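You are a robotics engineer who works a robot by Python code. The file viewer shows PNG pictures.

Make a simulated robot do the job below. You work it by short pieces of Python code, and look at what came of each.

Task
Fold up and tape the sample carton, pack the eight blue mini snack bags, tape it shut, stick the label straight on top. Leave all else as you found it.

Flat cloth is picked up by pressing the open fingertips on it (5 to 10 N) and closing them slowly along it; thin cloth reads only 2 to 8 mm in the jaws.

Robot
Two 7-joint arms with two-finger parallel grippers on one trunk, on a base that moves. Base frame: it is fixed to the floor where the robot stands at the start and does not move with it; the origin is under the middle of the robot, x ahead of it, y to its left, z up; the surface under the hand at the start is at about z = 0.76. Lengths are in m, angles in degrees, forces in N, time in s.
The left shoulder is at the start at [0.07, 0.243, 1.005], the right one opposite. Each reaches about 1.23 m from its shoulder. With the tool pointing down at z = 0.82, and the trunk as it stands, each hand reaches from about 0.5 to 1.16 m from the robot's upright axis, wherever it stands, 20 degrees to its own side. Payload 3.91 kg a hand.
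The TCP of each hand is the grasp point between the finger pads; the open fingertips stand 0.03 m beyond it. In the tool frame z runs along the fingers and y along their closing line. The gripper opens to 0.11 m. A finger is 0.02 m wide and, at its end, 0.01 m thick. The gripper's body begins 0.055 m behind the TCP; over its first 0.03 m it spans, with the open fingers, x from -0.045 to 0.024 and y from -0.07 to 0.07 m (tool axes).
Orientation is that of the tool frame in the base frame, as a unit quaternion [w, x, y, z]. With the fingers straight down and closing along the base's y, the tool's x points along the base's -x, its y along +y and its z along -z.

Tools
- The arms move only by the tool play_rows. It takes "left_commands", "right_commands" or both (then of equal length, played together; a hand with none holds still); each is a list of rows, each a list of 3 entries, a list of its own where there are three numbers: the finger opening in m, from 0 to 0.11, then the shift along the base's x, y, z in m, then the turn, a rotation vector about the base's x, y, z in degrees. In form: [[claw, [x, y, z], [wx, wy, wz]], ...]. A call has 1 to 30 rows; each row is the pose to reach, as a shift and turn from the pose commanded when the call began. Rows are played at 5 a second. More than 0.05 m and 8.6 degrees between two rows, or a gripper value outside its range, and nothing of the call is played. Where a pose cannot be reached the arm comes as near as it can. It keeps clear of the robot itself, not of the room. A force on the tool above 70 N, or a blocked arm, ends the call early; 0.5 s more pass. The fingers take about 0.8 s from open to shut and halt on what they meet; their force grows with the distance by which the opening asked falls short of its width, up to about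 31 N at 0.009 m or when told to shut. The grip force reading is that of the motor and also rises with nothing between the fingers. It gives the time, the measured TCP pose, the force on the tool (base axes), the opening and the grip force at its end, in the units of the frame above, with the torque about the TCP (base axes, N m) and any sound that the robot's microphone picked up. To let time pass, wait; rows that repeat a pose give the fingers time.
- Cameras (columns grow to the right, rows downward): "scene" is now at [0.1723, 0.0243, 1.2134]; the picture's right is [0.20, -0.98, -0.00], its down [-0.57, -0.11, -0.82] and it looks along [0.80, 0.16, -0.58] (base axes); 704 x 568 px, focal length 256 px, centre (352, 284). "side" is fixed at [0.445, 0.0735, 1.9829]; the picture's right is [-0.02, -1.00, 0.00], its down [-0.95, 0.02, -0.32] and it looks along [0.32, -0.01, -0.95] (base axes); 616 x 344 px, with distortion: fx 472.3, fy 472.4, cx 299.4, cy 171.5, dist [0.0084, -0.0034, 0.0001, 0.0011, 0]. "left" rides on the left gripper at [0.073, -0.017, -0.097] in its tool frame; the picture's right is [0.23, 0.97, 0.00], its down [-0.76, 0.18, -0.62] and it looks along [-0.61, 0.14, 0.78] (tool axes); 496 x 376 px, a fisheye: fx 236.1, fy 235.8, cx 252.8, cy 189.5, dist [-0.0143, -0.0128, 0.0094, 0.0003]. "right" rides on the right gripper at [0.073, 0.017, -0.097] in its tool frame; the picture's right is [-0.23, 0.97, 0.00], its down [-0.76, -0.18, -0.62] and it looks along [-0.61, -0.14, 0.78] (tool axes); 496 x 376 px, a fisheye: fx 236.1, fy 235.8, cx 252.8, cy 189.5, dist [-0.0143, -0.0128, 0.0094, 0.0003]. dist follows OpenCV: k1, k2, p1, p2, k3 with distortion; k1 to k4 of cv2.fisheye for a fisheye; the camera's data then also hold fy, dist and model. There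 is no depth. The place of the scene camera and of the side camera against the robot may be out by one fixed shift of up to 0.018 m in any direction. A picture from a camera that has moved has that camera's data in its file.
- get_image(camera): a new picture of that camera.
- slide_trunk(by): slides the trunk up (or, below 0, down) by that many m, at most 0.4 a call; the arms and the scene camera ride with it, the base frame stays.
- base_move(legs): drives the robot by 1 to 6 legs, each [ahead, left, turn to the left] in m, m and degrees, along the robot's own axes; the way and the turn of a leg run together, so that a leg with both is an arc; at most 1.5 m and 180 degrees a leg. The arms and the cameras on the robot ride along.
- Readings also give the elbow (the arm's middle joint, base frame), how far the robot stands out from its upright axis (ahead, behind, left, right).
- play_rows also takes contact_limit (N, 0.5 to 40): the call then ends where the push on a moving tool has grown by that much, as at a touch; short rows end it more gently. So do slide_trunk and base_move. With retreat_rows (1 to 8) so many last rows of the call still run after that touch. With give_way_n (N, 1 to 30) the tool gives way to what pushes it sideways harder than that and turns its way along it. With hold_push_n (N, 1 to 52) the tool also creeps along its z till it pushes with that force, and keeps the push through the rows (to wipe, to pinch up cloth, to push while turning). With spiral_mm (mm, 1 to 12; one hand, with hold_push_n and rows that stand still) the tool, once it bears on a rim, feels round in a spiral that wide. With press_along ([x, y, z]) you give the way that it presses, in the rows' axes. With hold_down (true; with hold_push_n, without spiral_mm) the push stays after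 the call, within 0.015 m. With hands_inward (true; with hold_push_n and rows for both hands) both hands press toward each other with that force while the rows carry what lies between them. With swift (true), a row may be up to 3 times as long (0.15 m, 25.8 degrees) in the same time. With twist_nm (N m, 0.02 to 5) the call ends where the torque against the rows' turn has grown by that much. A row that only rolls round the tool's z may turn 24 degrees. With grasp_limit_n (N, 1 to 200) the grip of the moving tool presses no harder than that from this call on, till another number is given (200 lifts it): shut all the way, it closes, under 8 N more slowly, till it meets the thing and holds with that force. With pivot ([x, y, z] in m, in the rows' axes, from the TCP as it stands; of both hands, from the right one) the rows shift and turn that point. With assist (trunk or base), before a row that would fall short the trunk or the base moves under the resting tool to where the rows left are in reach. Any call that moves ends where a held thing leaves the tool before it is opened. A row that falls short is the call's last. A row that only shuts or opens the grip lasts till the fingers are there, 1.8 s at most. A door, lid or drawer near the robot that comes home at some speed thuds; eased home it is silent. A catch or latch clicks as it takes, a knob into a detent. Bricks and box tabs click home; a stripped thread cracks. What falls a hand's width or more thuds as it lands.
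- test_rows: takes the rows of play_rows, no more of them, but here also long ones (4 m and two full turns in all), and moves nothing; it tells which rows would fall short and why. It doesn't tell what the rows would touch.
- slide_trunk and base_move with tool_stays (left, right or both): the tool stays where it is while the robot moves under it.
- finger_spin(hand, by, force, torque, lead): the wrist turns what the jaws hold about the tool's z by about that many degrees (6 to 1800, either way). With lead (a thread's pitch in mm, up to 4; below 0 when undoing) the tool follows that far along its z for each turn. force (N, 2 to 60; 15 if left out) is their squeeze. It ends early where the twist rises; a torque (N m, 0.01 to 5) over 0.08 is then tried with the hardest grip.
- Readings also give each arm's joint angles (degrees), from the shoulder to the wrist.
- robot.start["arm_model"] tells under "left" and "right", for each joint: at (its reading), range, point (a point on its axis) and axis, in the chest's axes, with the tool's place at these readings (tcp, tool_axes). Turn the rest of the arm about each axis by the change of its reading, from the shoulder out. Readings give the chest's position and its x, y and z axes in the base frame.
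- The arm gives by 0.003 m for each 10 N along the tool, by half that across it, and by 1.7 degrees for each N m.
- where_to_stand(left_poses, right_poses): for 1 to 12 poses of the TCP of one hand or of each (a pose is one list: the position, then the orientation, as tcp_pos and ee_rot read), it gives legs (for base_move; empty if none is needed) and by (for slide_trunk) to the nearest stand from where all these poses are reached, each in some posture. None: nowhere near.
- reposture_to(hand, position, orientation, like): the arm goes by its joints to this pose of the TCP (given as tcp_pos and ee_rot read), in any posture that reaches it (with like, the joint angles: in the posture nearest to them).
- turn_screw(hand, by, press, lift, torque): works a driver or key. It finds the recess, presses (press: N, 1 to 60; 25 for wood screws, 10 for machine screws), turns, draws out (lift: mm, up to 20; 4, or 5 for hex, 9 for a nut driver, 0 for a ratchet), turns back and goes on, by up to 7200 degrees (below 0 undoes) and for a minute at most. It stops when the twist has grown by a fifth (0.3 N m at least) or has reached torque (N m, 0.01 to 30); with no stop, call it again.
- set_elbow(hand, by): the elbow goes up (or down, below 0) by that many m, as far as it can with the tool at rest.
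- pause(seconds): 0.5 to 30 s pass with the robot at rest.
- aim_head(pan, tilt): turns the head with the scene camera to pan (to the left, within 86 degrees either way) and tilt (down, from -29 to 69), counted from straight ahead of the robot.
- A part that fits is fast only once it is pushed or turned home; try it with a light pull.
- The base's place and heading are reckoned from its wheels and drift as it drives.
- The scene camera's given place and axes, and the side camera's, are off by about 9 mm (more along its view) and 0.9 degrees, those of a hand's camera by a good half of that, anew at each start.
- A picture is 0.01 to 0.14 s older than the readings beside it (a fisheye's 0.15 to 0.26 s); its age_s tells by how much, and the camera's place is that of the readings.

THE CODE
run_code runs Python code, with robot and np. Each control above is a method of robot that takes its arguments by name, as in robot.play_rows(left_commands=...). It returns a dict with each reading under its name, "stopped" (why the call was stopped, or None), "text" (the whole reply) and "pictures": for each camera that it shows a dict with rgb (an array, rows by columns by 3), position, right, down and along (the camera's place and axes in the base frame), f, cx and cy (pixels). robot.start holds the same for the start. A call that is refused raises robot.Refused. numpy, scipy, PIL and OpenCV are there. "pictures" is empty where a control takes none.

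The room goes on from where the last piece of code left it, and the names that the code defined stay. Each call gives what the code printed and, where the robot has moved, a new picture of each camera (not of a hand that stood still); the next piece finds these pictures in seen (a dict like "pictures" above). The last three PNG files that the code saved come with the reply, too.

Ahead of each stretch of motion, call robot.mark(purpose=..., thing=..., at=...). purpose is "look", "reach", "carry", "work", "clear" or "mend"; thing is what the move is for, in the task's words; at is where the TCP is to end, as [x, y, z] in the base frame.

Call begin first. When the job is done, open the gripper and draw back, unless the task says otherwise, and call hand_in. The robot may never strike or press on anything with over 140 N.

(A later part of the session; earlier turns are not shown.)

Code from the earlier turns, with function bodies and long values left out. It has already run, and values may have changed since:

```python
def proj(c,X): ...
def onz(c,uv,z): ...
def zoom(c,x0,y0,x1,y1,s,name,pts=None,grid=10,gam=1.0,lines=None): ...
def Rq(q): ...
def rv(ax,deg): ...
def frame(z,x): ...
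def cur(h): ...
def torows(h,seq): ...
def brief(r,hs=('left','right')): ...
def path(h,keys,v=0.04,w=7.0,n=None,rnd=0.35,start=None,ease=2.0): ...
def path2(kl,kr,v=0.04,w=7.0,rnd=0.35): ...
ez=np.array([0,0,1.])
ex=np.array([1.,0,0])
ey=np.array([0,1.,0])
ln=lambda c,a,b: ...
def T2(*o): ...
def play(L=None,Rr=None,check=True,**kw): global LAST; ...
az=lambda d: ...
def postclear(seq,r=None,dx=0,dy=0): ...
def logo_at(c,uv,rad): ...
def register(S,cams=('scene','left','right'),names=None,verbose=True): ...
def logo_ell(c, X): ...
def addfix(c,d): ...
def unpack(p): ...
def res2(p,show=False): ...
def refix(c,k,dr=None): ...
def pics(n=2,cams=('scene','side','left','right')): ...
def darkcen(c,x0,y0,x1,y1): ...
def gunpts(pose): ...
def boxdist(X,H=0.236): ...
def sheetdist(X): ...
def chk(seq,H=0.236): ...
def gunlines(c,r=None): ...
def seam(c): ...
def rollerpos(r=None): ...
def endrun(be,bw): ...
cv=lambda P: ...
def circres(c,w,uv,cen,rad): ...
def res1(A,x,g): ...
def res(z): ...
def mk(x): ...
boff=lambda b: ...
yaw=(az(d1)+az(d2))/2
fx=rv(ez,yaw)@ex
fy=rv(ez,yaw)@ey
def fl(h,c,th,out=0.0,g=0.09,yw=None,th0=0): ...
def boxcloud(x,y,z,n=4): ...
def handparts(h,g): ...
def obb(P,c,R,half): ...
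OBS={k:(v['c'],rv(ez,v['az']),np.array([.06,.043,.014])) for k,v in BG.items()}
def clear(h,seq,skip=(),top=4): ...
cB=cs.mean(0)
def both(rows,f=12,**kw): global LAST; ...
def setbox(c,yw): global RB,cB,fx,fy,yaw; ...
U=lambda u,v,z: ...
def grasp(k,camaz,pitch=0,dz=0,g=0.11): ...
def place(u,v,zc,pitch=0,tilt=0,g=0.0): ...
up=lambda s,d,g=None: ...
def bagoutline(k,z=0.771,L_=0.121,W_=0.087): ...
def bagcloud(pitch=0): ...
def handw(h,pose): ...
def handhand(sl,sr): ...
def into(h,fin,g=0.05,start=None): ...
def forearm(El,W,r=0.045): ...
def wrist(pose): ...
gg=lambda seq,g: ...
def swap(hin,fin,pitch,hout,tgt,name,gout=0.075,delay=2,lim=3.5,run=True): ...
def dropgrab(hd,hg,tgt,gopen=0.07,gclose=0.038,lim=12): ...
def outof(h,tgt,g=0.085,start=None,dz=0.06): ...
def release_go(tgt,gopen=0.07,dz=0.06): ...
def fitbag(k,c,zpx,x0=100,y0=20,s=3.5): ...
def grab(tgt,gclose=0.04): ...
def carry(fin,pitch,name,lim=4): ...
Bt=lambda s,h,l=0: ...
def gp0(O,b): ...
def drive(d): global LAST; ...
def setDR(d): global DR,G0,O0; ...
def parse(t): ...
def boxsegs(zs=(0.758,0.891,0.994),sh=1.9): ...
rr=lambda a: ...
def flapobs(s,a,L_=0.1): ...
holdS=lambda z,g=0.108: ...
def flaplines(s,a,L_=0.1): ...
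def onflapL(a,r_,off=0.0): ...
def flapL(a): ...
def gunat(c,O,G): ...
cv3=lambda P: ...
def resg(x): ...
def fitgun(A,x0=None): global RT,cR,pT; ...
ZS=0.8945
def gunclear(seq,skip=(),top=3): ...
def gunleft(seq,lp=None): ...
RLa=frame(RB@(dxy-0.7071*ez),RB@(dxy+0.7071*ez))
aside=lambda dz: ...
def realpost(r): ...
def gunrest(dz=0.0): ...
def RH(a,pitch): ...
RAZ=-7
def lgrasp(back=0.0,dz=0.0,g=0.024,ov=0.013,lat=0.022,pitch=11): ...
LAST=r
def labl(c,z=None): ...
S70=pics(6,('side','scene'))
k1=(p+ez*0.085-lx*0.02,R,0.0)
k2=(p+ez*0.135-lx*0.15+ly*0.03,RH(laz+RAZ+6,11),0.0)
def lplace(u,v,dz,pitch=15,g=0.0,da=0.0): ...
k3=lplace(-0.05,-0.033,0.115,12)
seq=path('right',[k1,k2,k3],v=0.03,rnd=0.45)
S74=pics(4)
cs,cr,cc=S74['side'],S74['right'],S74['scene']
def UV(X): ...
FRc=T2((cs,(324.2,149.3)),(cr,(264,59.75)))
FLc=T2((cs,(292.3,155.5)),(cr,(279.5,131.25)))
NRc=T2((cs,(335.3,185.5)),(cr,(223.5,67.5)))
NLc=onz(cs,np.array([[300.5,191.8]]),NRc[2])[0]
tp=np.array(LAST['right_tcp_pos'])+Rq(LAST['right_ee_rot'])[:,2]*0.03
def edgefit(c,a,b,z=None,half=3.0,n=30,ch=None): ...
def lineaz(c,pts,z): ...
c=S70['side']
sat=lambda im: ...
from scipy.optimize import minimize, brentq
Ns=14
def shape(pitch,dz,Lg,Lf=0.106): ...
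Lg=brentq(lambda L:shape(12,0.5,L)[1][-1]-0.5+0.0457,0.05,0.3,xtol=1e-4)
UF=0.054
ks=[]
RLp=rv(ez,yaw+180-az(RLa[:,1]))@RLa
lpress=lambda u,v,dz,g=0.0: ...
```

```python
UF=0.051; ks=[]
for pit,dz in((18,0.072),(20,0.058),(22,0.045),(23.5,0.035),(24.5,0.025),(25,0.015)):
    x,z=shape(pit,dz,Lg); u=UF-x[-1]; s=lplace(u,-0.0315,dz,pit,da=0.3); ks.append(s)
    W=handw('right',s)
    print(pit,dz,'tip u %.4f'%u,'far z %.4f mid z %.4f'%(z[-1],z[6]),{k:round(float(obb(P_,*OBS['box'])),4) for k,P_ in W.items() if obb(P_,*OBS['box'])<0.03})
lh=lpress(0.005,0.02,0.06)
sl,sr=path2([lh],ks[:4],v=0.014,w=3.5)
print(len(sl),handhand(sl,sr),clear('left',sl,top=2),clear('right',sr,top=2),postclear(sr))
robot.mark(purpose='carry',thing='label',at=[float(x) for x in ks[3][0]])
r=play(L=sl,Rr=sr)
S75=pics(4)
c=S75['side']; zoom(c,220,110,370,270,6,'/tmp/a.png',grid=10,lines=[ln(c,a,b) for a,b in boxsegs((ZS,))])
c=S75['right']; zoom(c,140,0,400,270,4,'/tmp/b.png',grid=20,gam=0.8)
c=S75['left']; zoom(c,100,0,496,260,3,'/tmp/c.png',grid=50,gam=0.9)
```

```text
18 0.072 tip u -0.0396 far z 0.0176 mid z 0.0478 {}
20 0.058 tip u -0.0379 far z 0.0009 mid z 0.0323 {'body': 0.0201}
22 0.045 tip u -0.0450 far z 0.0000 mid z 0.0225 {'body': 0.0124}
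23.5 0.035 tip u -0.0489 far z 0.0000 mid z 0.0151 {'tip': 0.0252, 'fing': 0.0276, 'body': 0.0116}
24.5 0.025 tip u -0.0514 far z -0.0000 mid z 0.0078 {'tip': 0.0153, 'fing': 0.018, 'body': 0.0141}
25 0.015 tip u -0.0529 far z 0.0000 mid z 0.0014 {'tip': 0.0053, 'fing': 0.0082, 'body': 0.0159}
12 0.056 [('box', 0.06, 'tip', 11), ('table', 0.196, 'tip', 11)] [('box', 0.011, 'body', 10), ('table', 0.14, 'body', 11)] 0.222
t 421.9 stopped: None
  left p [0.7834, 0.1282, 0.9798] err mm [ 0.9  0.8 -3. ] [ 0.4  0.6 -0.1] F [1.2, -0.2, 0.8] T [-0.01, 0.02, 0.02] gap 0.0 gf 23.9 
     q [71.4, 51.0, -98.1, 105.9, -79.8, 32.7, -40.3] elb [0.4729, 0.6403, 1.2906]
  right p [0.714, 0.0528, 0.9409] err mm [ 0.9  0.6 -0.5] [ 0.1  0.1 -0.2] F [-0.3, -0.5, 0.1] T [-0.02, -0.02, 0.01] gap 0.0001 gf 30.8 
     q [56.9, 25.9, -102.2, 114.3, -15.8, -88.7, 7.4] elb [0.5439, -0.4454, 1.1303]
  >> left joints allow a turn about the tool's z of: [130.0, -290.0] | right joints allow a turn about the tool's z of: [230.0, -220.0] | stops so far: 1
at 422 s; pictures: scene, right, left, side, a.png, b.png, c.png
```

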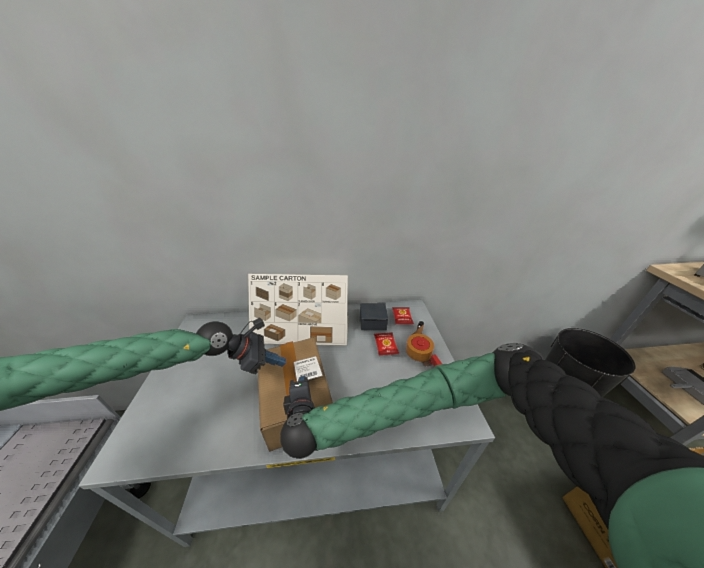

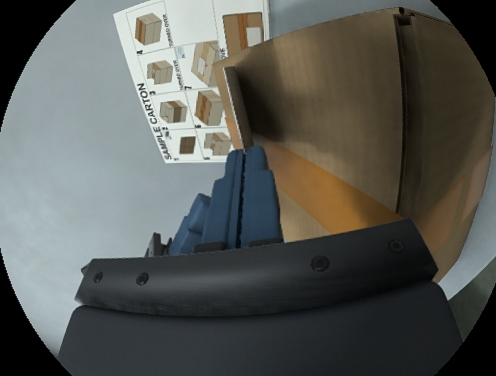

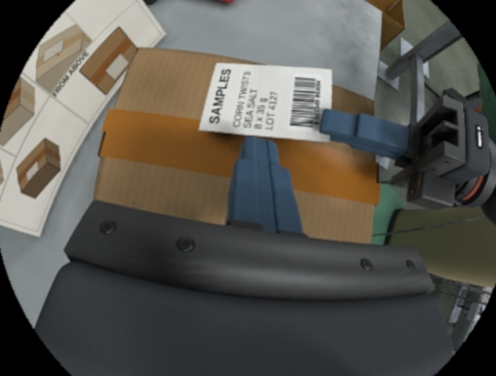

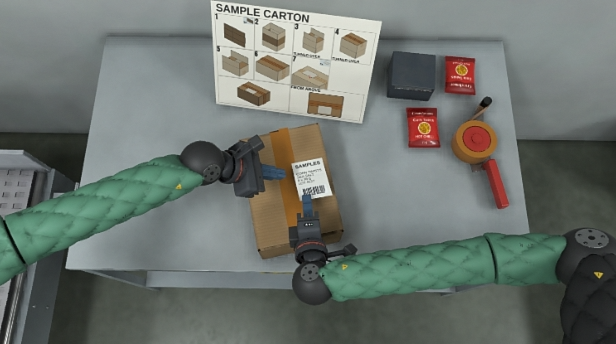

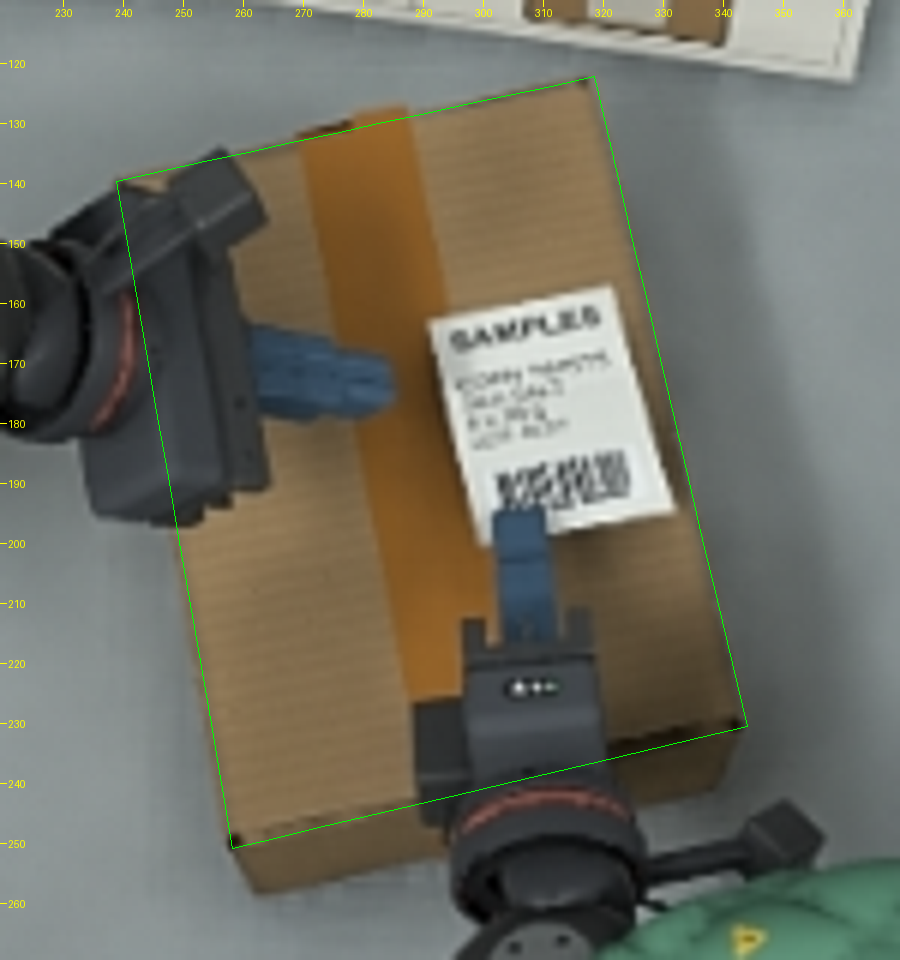

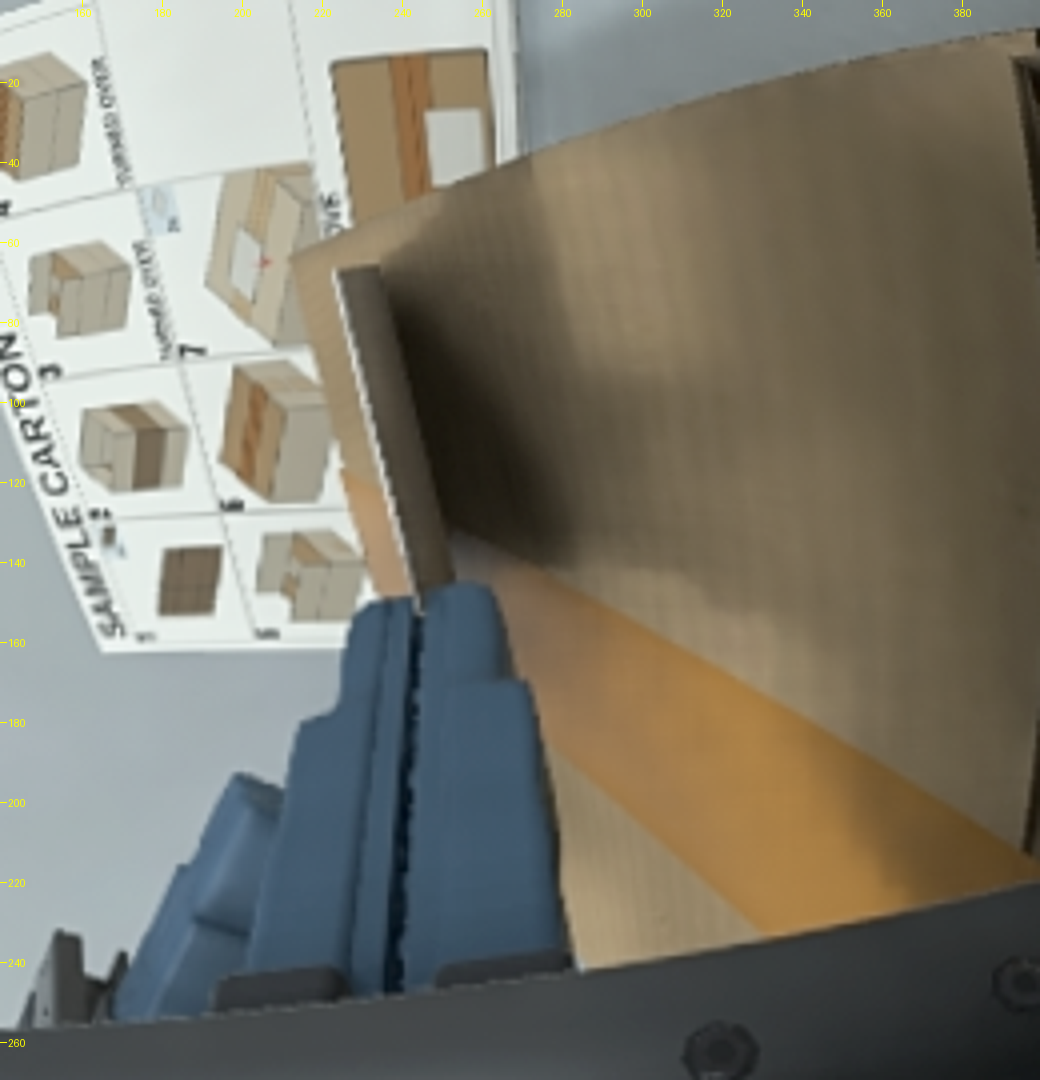

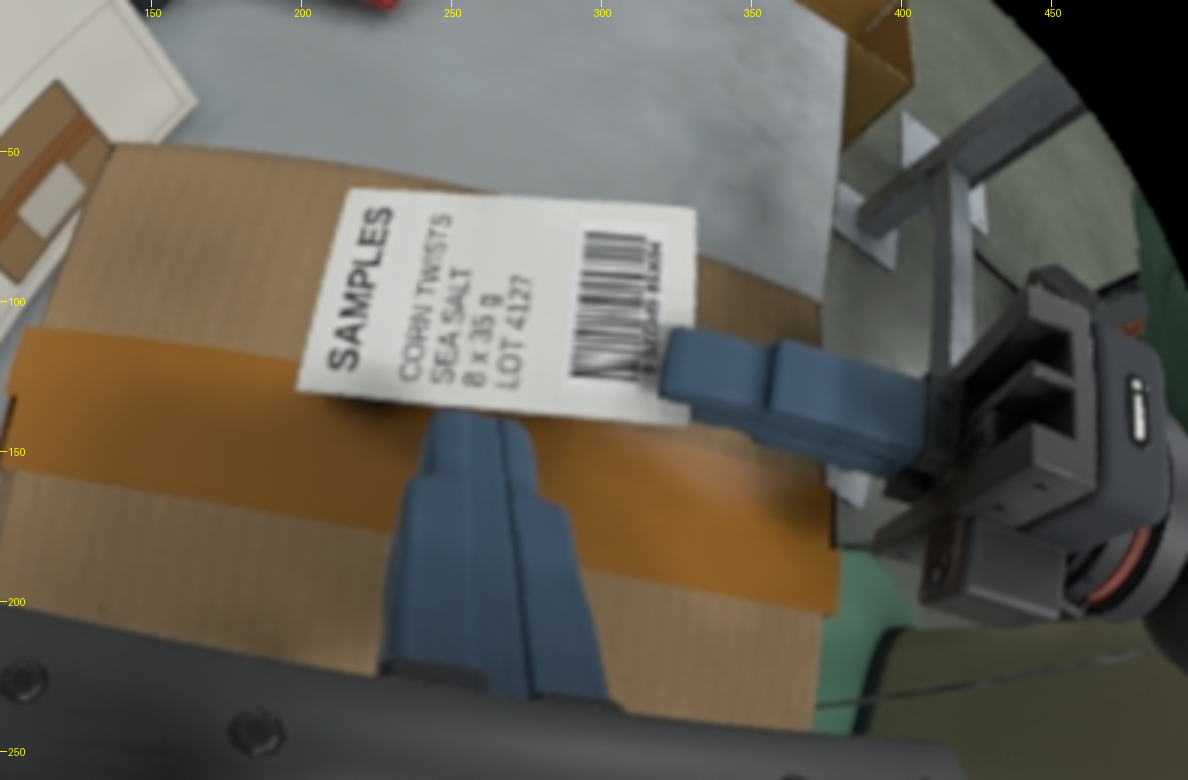

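```python
cs=S75['side']; z6=lambda x,y:(220+x/6-0.5,110+y/6-0.5)
FLp,FRp,NRp,NLp=z6(428,320),z6(611,286),z6(676,511),z6(480,546)
for n_,p_,z in(('FL',FLp,ZS),('FR',FRp,ZS),('NR',NRp,ZS+0.038),('NL',NLp,ZS+0.038)): print(n_,UV(onz(cs,np.array([p_]),z)[0]))
print('far edge',lineaz(cs,edgefit(cs,FLp,FRp),ZS))
cl=S75['left']; z3=lambda x,y:(100+x/3-0.5,y/3-0.5)
print(UV(T2((cs,FLp),(cl,z3(297,392)))),UV(T2((cs,FRp),(cl,z3(349,189)))),UV(T2((cs,NRp),(cl,z3(696,209)))),UV(T2((cs,NLp),(cl,z3(689,426)))))
tp=np.array(LAST['right_tcp_pos'])+Rq(LAST['right_ee_rot'])[:,2]*0.03; print('tip',UV(tp))
```

```text
FL [ 0.0518 -0.0128  0.    ]
FR [ 0.0514 -0.089   0.    ]
NR [-0.0573 -0.0894  0.038 ]
NL [-0.0559 -0.0128  0.038 ]
far edge (np.float64(0.61), array([ 0.0499, -0.0508,  0.    ]))
[0.8345 0.0889 0.9014] [0.2, 0.4]
[0.8488 0.0141 0.8979] [0.3, 0.7]
[ 0.7438 -0.0059  0.932 ] [0.6, 1.5]
[0.7312 0.0692 0.934 ] [0.8, 2.3]
[ 0.0497 -0.0127  0.0069] [ 0.0509 -0.0889  0.0034] [-0.056  -0.0905  0.0375] [-0.0555 -0.0143  0.0395]
tip [-0.048  -0.0311  0.0345]
at 422 s; pictures: none, as the robot has not moved
```

```python
UC,VC=-0.005,-0.051
lh2=lpress(UC,VC,0.016)
sl,sr=path2([lpress(0.0,-0.035,0.04),lh2],ks[4:],v=0.012,w=3.0)
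print(len(sl),handhand(sl,sr),clear('left',sl,top=2),clear('right',sr,top=2),postclear(sr))
robot.mark(purpose='carry',thing='label',at=[float(x) for x in ks[5][0]])
r=play(L=sl,Rr=sr)
S76=pics(4)
c=S76['side']; zoom(c,220,110,370,270,6,'/tmp/a.png',grid=10,lines=[ln(c,a,b) for a,b in boxsegs((ZS,))])
c=S76['right']; zoom(c,140,0,400,270,4,'/tmp/b.png',grid=20,gam=0.7)
c=S76['left']; zoom(c,100,0,496,260,3,'/tmp/c.png',grid=50,gam=0.9)
```

```text
10 0.023 [('box', 0.016, 'tip', 9), ('table', 0.152, 'tip', 9)] [('box', 0.005, 'tip', 9), ('table', 0.123, 'body', 9)] 0.22
t 424.3 stopped: None
  left p [0.7845, 0.0571, 0.9359] err mm [-0.3  1.4 -2.9] [0.5 0.6 0.1] F [-0.8, 0.1, -0.9] T [0.0, 0.0, -0.02] gap 0.0 gf 24.0 
     q [70.2, 43.4, -100.9, 102.4, -86.6, 28.5, -32.8] elb [0.5162, 0.5901, 1.2618]
  right p [0.71, 0.053, 0.9217] err mm [ 0.5  1.5 -0.4] [-0.1  0.3 -0.2] F [0.6, 0.6, -0.8] T [-0.02, -0.05, -0.05] gap 0.0001 gf 30.7 
     q [55.7, 25.7, -102.3, 113.2, -15.4, -88.1, 7.4] elb [0.5371, -0.4427, 1.1229]
  >> left joints allow a turn about the tool's z of: [130.0, -310.0] | right joints allow a turn about the tool's z of: [230.0, -220.0] | stops so far: 1
at 424 s; pictures: scene, right, left, side, a.png, b.png, c.png
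```

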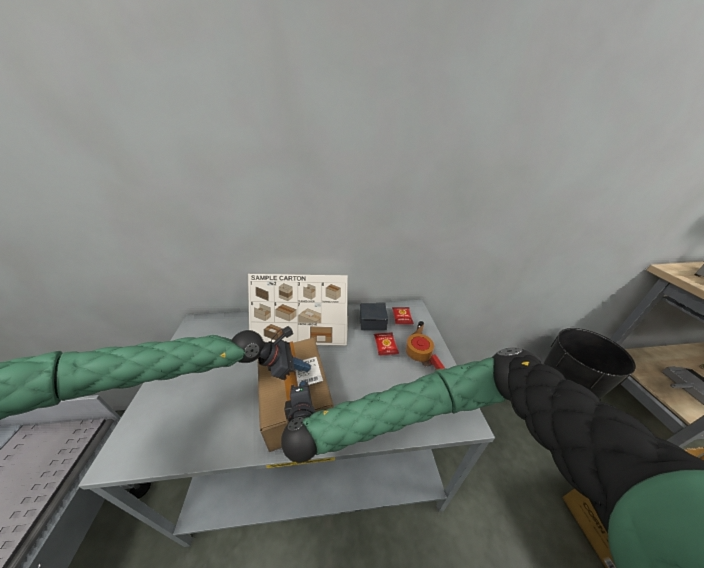

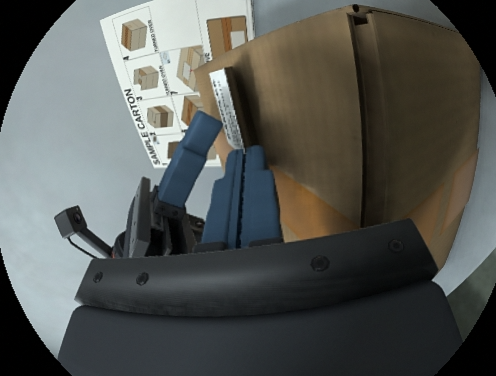

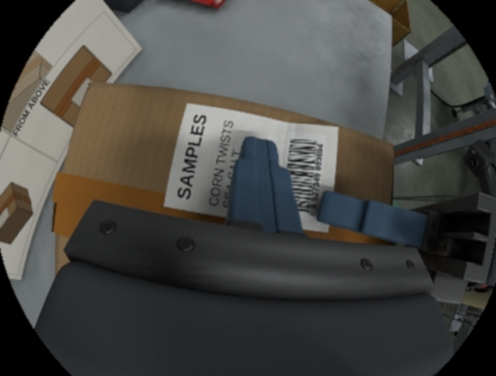

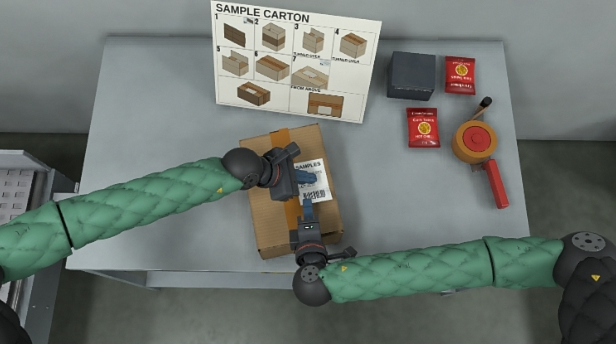

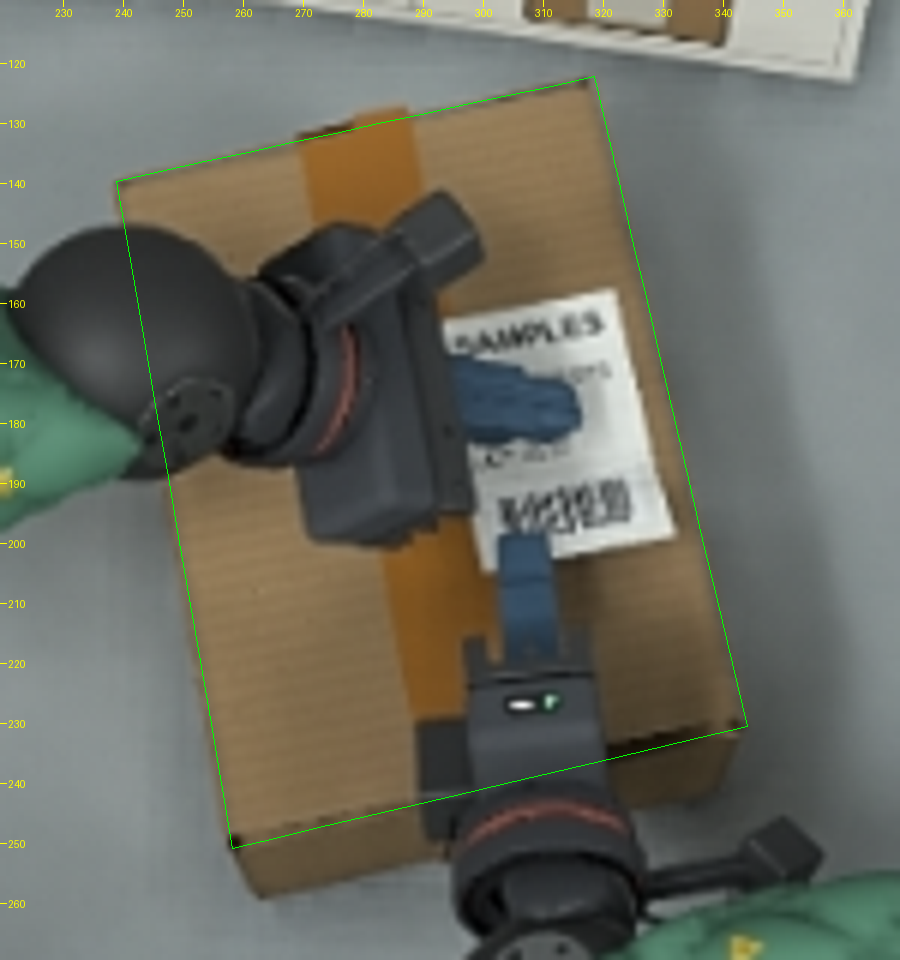

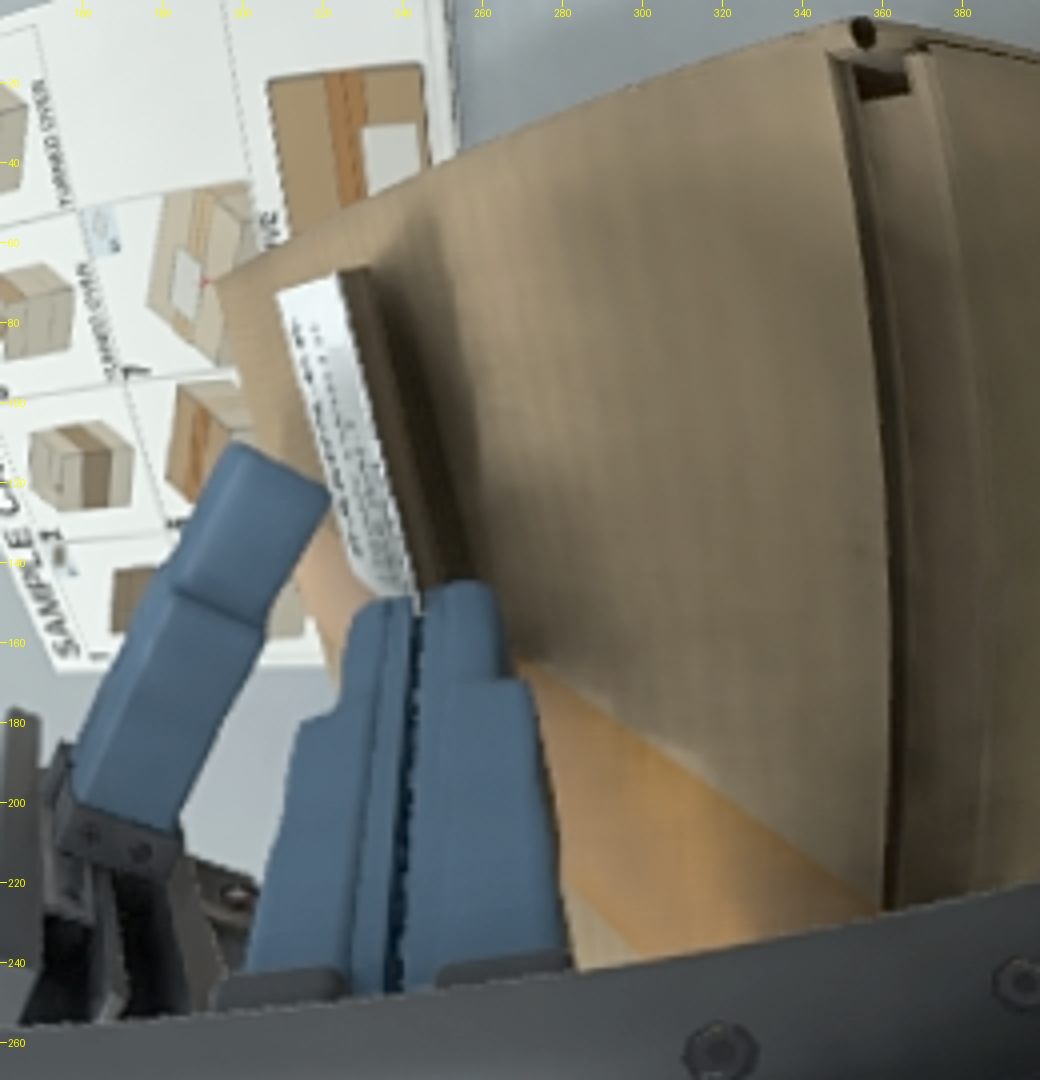

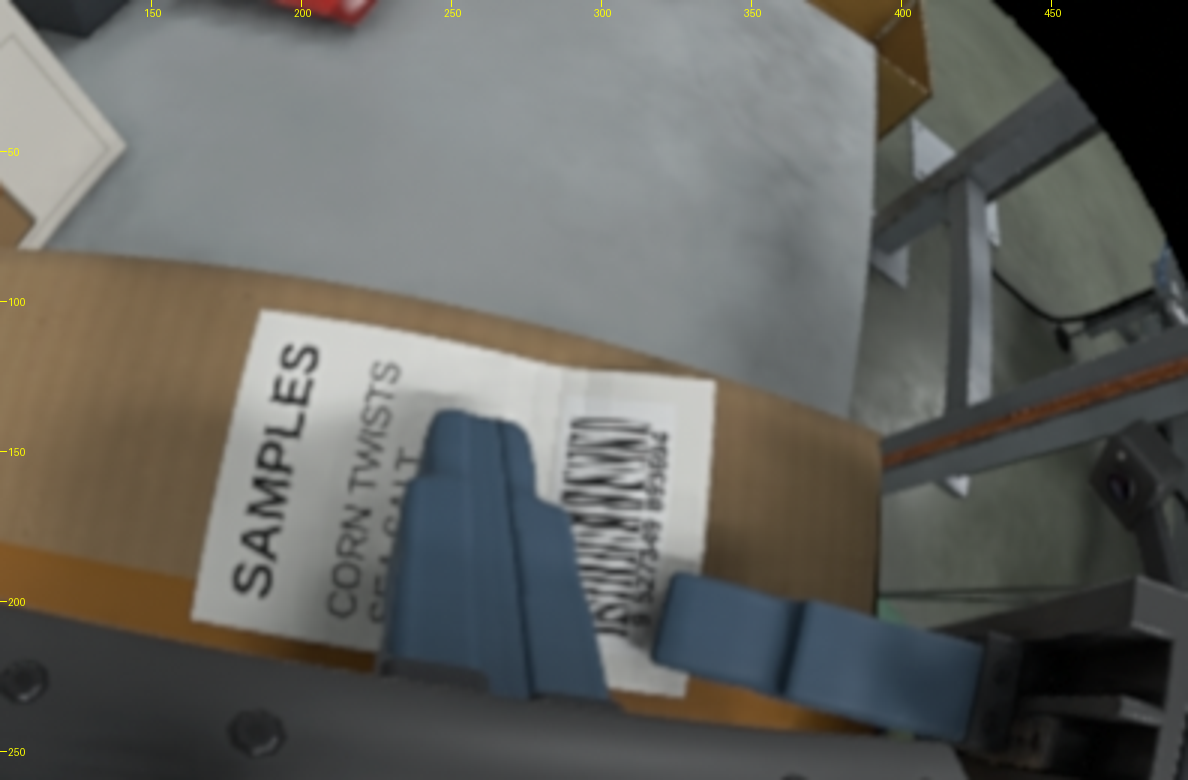

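```python
cs=S76['side']
for nm,a,b in(('tapeR',(.06,-.024),(.135,-.024)),('left',(-.13,.102),(-.03,.102)),('right',(-.13,-.102),(.13,-.102)),('farL',(.139,.03),(.139,.1)),('farR',(.143,-.03),(.143,-.1))):
    A,B=proj(cs,[U(*a,ZS),U(*b,ZS)]); print(nm,lineaz(cs,edgefit(cs,A,B,ch=sat,half=2.5),ZS))
print('label far',lineaz(cs,edgefit(cs,z6(470,319),z6(616,290)),ZS))
print('label right',lineaz(cs,edgefit(cs,z6(616,290),z6(652,450),half=2),ZS))
print('label near',lineaz(cs,edgefit(cs,z6(560,560),z6(677,538)),ZS+0.018))
cl=S76['left']
print(UV(T2((cs,z6(616,290)),(cl,z3(261,310)))),UV(T2((cs,z6(677,538)),(cl,z3(716,380)))),UV(T2((cs,z6(484,573)),(cl,z3(686,697)))))
print(UV(onz(cl,np.array([z3(192,620)]),ZS+0.002)[0]),UV(onz(cl,np.array([z3(261,310)]),ZS+0.002)[0]))
```

```text
tapeR (np.float64(3.48), array([ 0.0972, -0.0234,  0.    ]))
left (np.float64(0.06), array([-0.0805,  0.1038,  0.    ]))
right (np.float64(0.12), array([-0.0035, -0.1012,  0.    ]))
farL (np.float64(2.31), array([0.1385, 0.065 , 0.    ]))
farR (np.float64(1.67), array([ 0.1424, -0.0649,  0.    ]))
label far (np.float64(2.95), array([ 0.0488, -0.0601,  0.    ]))
label right (np.float64(0.38), array([ 0.0141, -0.09  ,  0.    ]))
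label near (np.float64(-0.91), array([-0.0615, -0.0665,  0.018 ]))
[0.847  0.0121 0.8972] [0.2, 0.6]
[ 0.7386 -0.0079  0.9108] [0.7, 2.3]
[0.7258 0.0674 0.9105] [0.8, 2.8]
[ 0.0487 -0.0905  0.0027] [-0.0614 -0.0916  0.0163] [-0.0612 -0.0151  0.016 ]
[ 0.0488 -0.0164  0.002 ] [ 0.0493 -0.091   0.002 ]
at 424 s; pictures: none, as the robot has not moved
```

```python
robot.mark(purpose='work',thing='label',at=[float(x) for x in lpress(UC,VC,0.0)[0]])
r=robot.play_rows(left_commands=[[0.0,[0,0,0],[0,0,0]]]*7,hold_push_n=7,press_along=[0,0,-1],hold_down=True); LAST=r; brief(r)
tl=np.array(r['left_tcp_pos'])+Rq(r['left_ee_rot'])@np.array([-0.01,0,0.03]); print(UV(tl))
S77=pics(3)
c=S77['right']; zoom(c,140,0,400,270,4,'/tmp/b.png',grid=20,gam=0.7)
c=S77['left']; zoom(c,100,0,496,260,3,'/tmp/c.png',grid=50,gam=0.9)
```

```text
t 426.0 stopped: None
  left p [0.7865, 0.0547, 0.9249] err mm [  1.7  -1.  -13.9] [0.3 0.4 0.1] F [1.2, -1.1, 7.1] T [-0.1, -0.01, 0.04] gap 0.0 gf 24.3 
     q [69.1, 43.0, -100.7, 101.4, -86.4, 28.0, -34.0] elb [0.5216, 0.5871, 1.2547]
  right p [0.7096, 0.0531, 0.9214] err mm [ 0.1  1.6 -0.7] [-0.1  0.5 -0.1] F [1.0, 0.2, -3.5] T [-0.01, 0.17, -0.02] gap 0.0001 gf 30.9 
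     q [55.7, 25.7, -102.3, 113.2, -15.2, -88.0, 7.3] elb [0.5371, -0.4427, 1.1229]
  >> left joints allow a turn about the tool's z of: [130.0, -320.0] | stops so far: 1
[-0.0037 -0.0521  0.002 ]
at 426 s; pictures: scene, left, side, b.png, c.png
```

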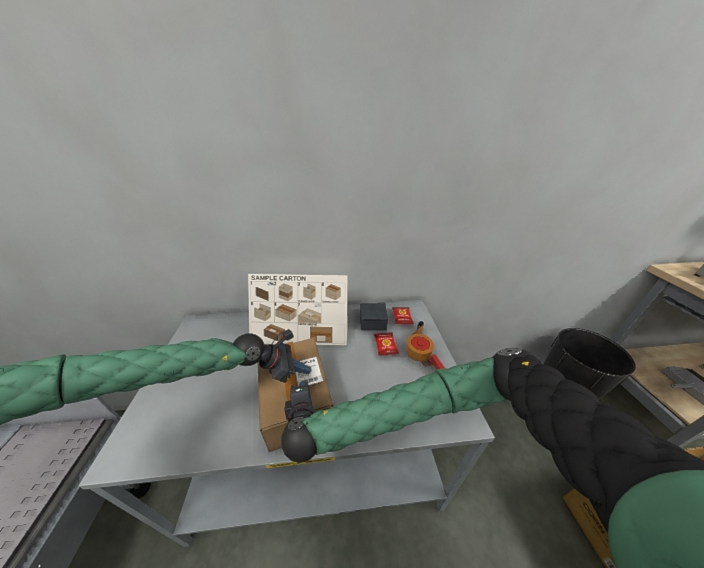

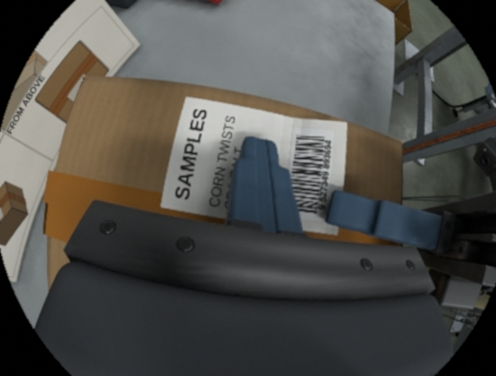

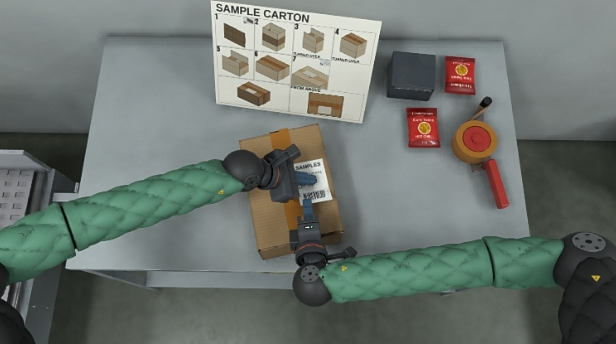

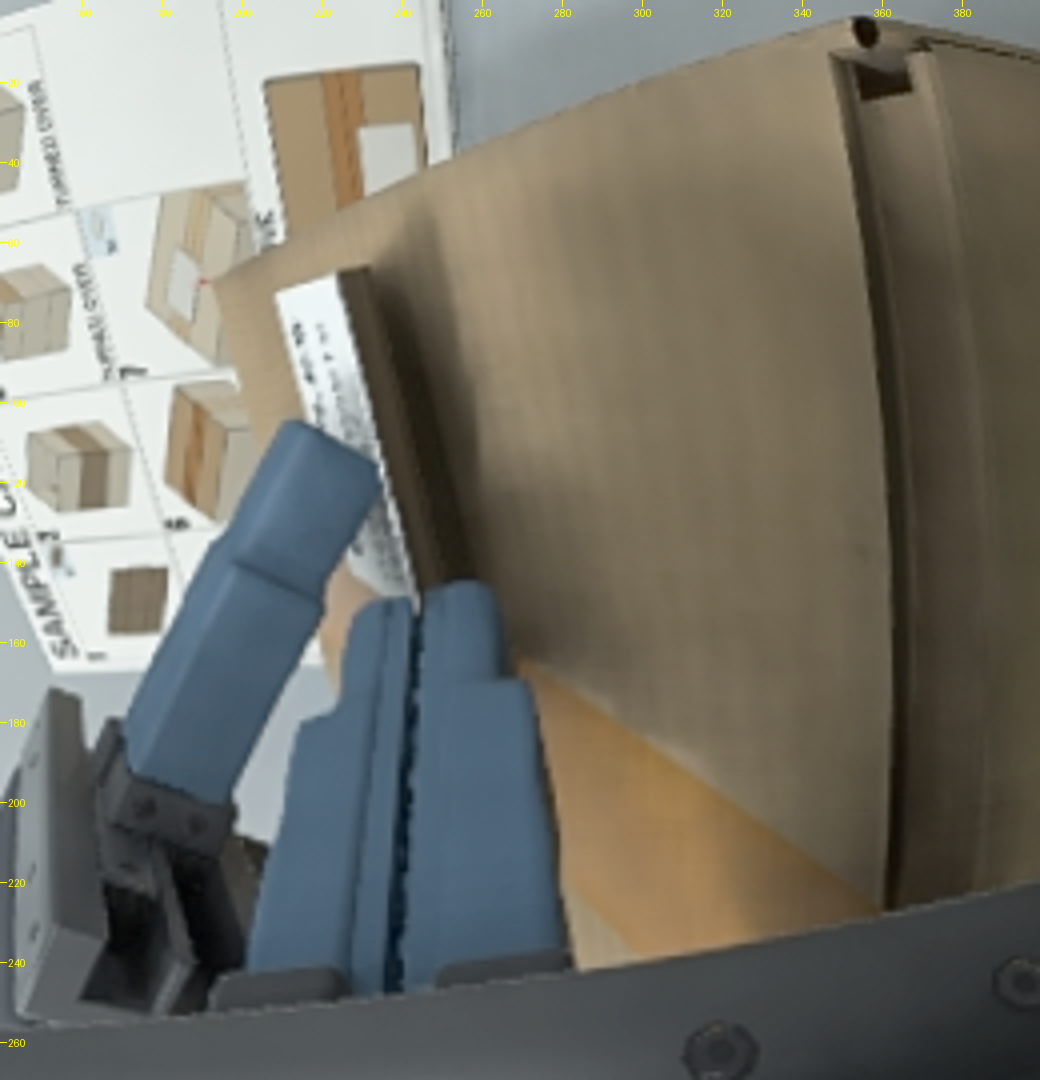

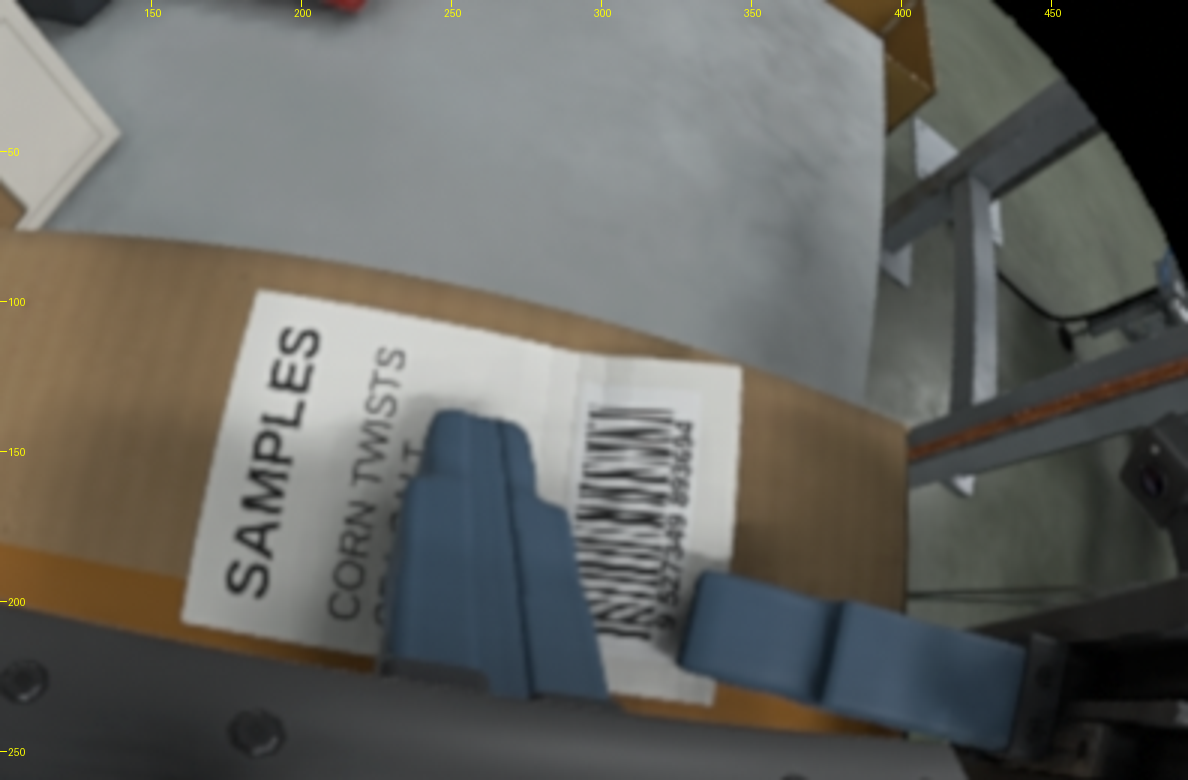

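```python
p,R,g=cur('right')
o=(p,R,0.006); b=(p-R[:,2]*0.03,R,0.006)
print(clear('right',[o,b],top=2))
robot.mark(purpose='clear',thing='label',at=[float(x) for x in b[0]])
seq=[o]+path('right',[b],v=0.009,start=o)
r=play(Rr=seq); brief(r,['left'])
S78=pics(3)
c=S78['right']; zoom(c,140,0,400,270,4,'/tmp/b.png',grid=20,gam=0.7)
c=S78['left']; zoom(c,100,0,496,260,3,'/tmp/c.png',grid=50,gam=0.9)
```

```text
[('box', 0.003, 'tip', 0), ('table', 0.123, 'body', 0)]
t 428.1 stopped: None
  right p [0.6821, 0.051, 0.9361] err mm [-0.2  0.6  1.4] [-0.2 -0.  -0.1] F [-0.5, -0.9, 0.0] T [-0.05, -0.01, 0.02] gap 0.0063 gf 0.0 
     q [55.6, 26.0, -102.9, 116.6, -15.9, -91.1, 6.9] elb [0.5392, -0.4464, 1.1225]
  >> right joints allow a turn about the tool's z of: [230.0, -220.0] | stops so far: 1
t 428.1 stopped: None
  left p [0.7865, 0.0547, 0.9245] err mm [  1.7  -1.  -14.3] [0.2 0.4 0. ] F [-3.3, -0.1, 7.6] T [-0.12, 0.01, -0.06] gap 0.0 gf 23.9 
     q [69.0, 42.9, -100.6, 101.2, -86.0, 28.1, -34.5] elb [0.5177, 0.5874, 1.2538]
  >> right joints allow a turn about the tool's z of: [230.0, -220.0] | stops so far: 1
at 428 s; pictures: scene, right, side, b.png, c.png
```

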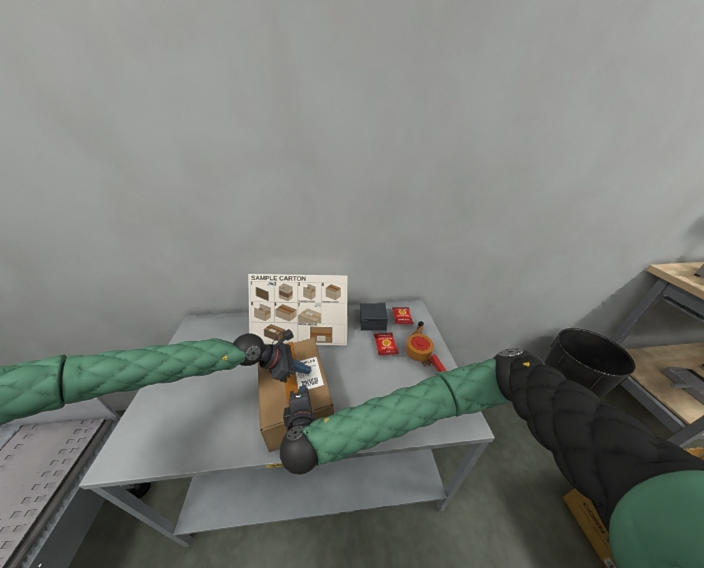

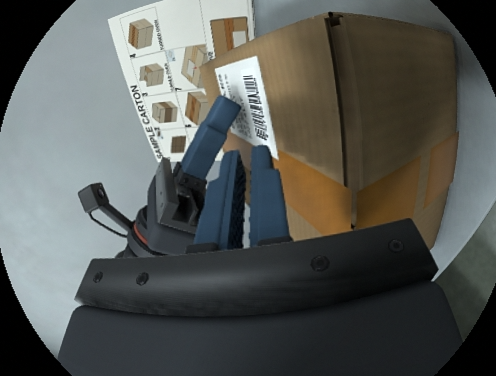

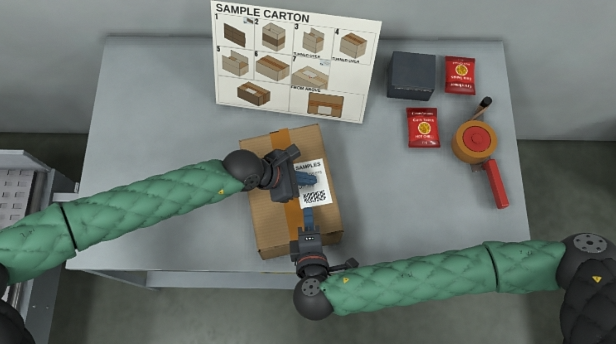

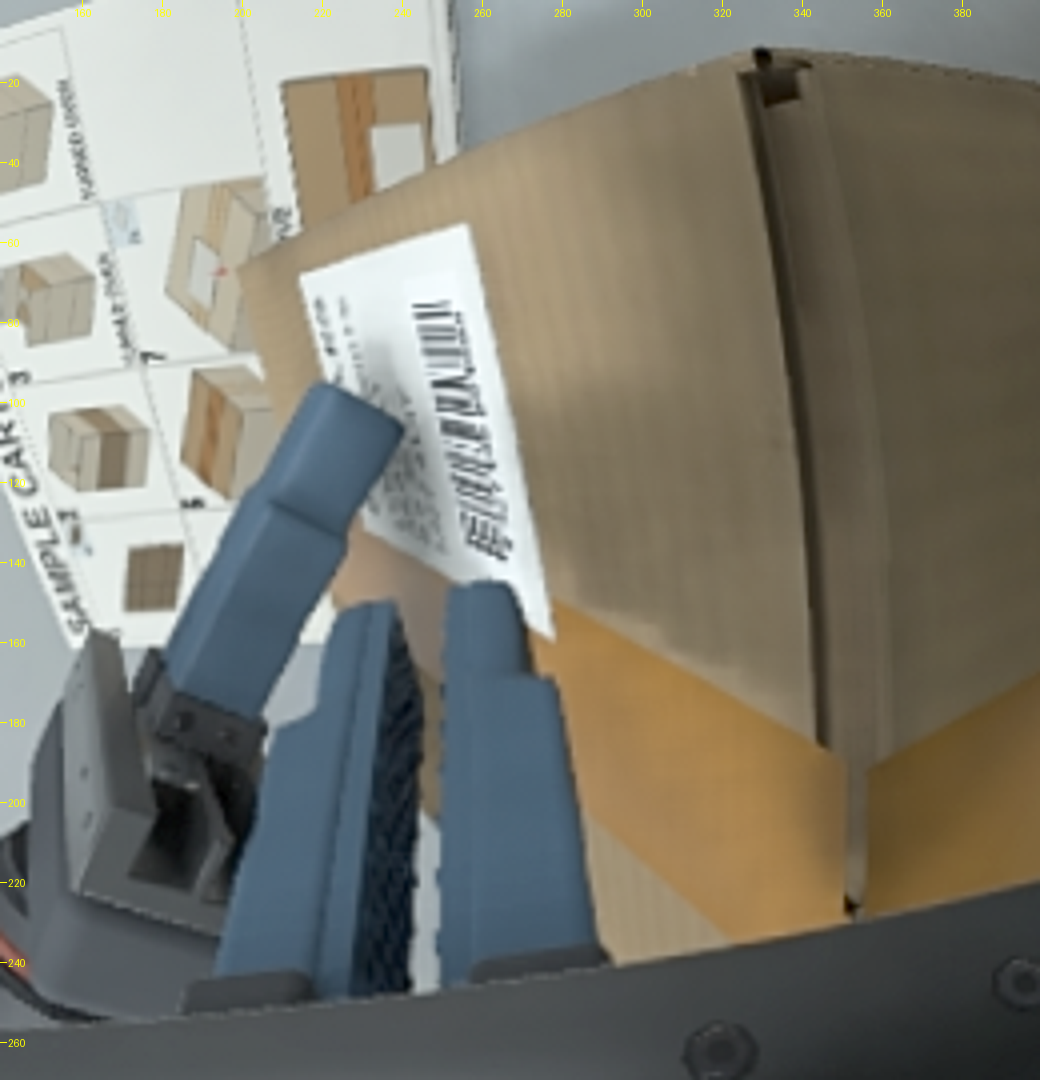

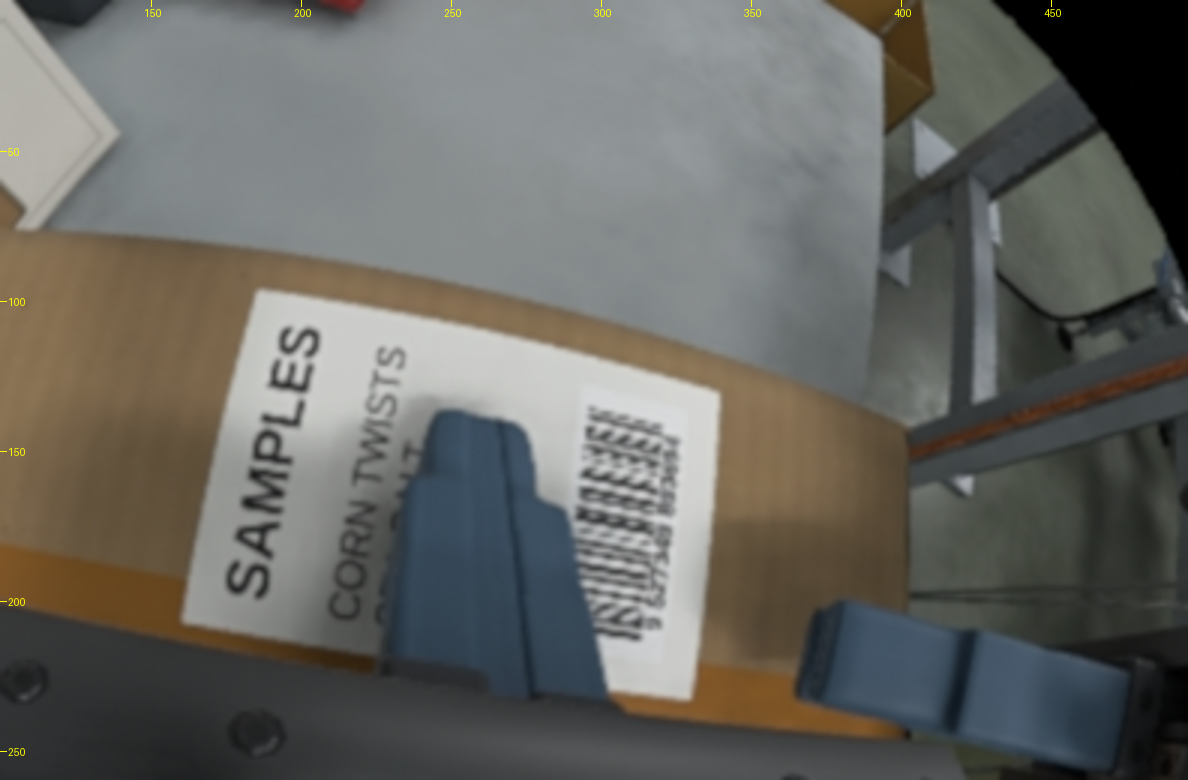

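```python
p,R,g=cur('right')
k1=(p-R[:,2]*0.03+ez*0.035-fy*0.01,R,0.02)
k2=(np.array([0.66,-0.20,1.05]),RH(14,32),0.08)
seq=path('right',[k1,k2],v=0.035,rnd=0.45)
lp=(np.array(LAST['left_tcp_pos']),Rq(LAST['left_ee_rot']),0.0)
print(len(seq),clear('right',seq,top=3),postclear(seq),handhand([lp],seq))
print(robot.test_rows(right_commands=torows('right',seq))['text'])
```

```text
11 [('box', 0.023, 'tip', 0), ('table', 0.145, 'body', 0), ('stand', 0.295, 'tip', 7)] 0.085 0.021
every row is in reach
at 428 s; pictures: scene, side
```

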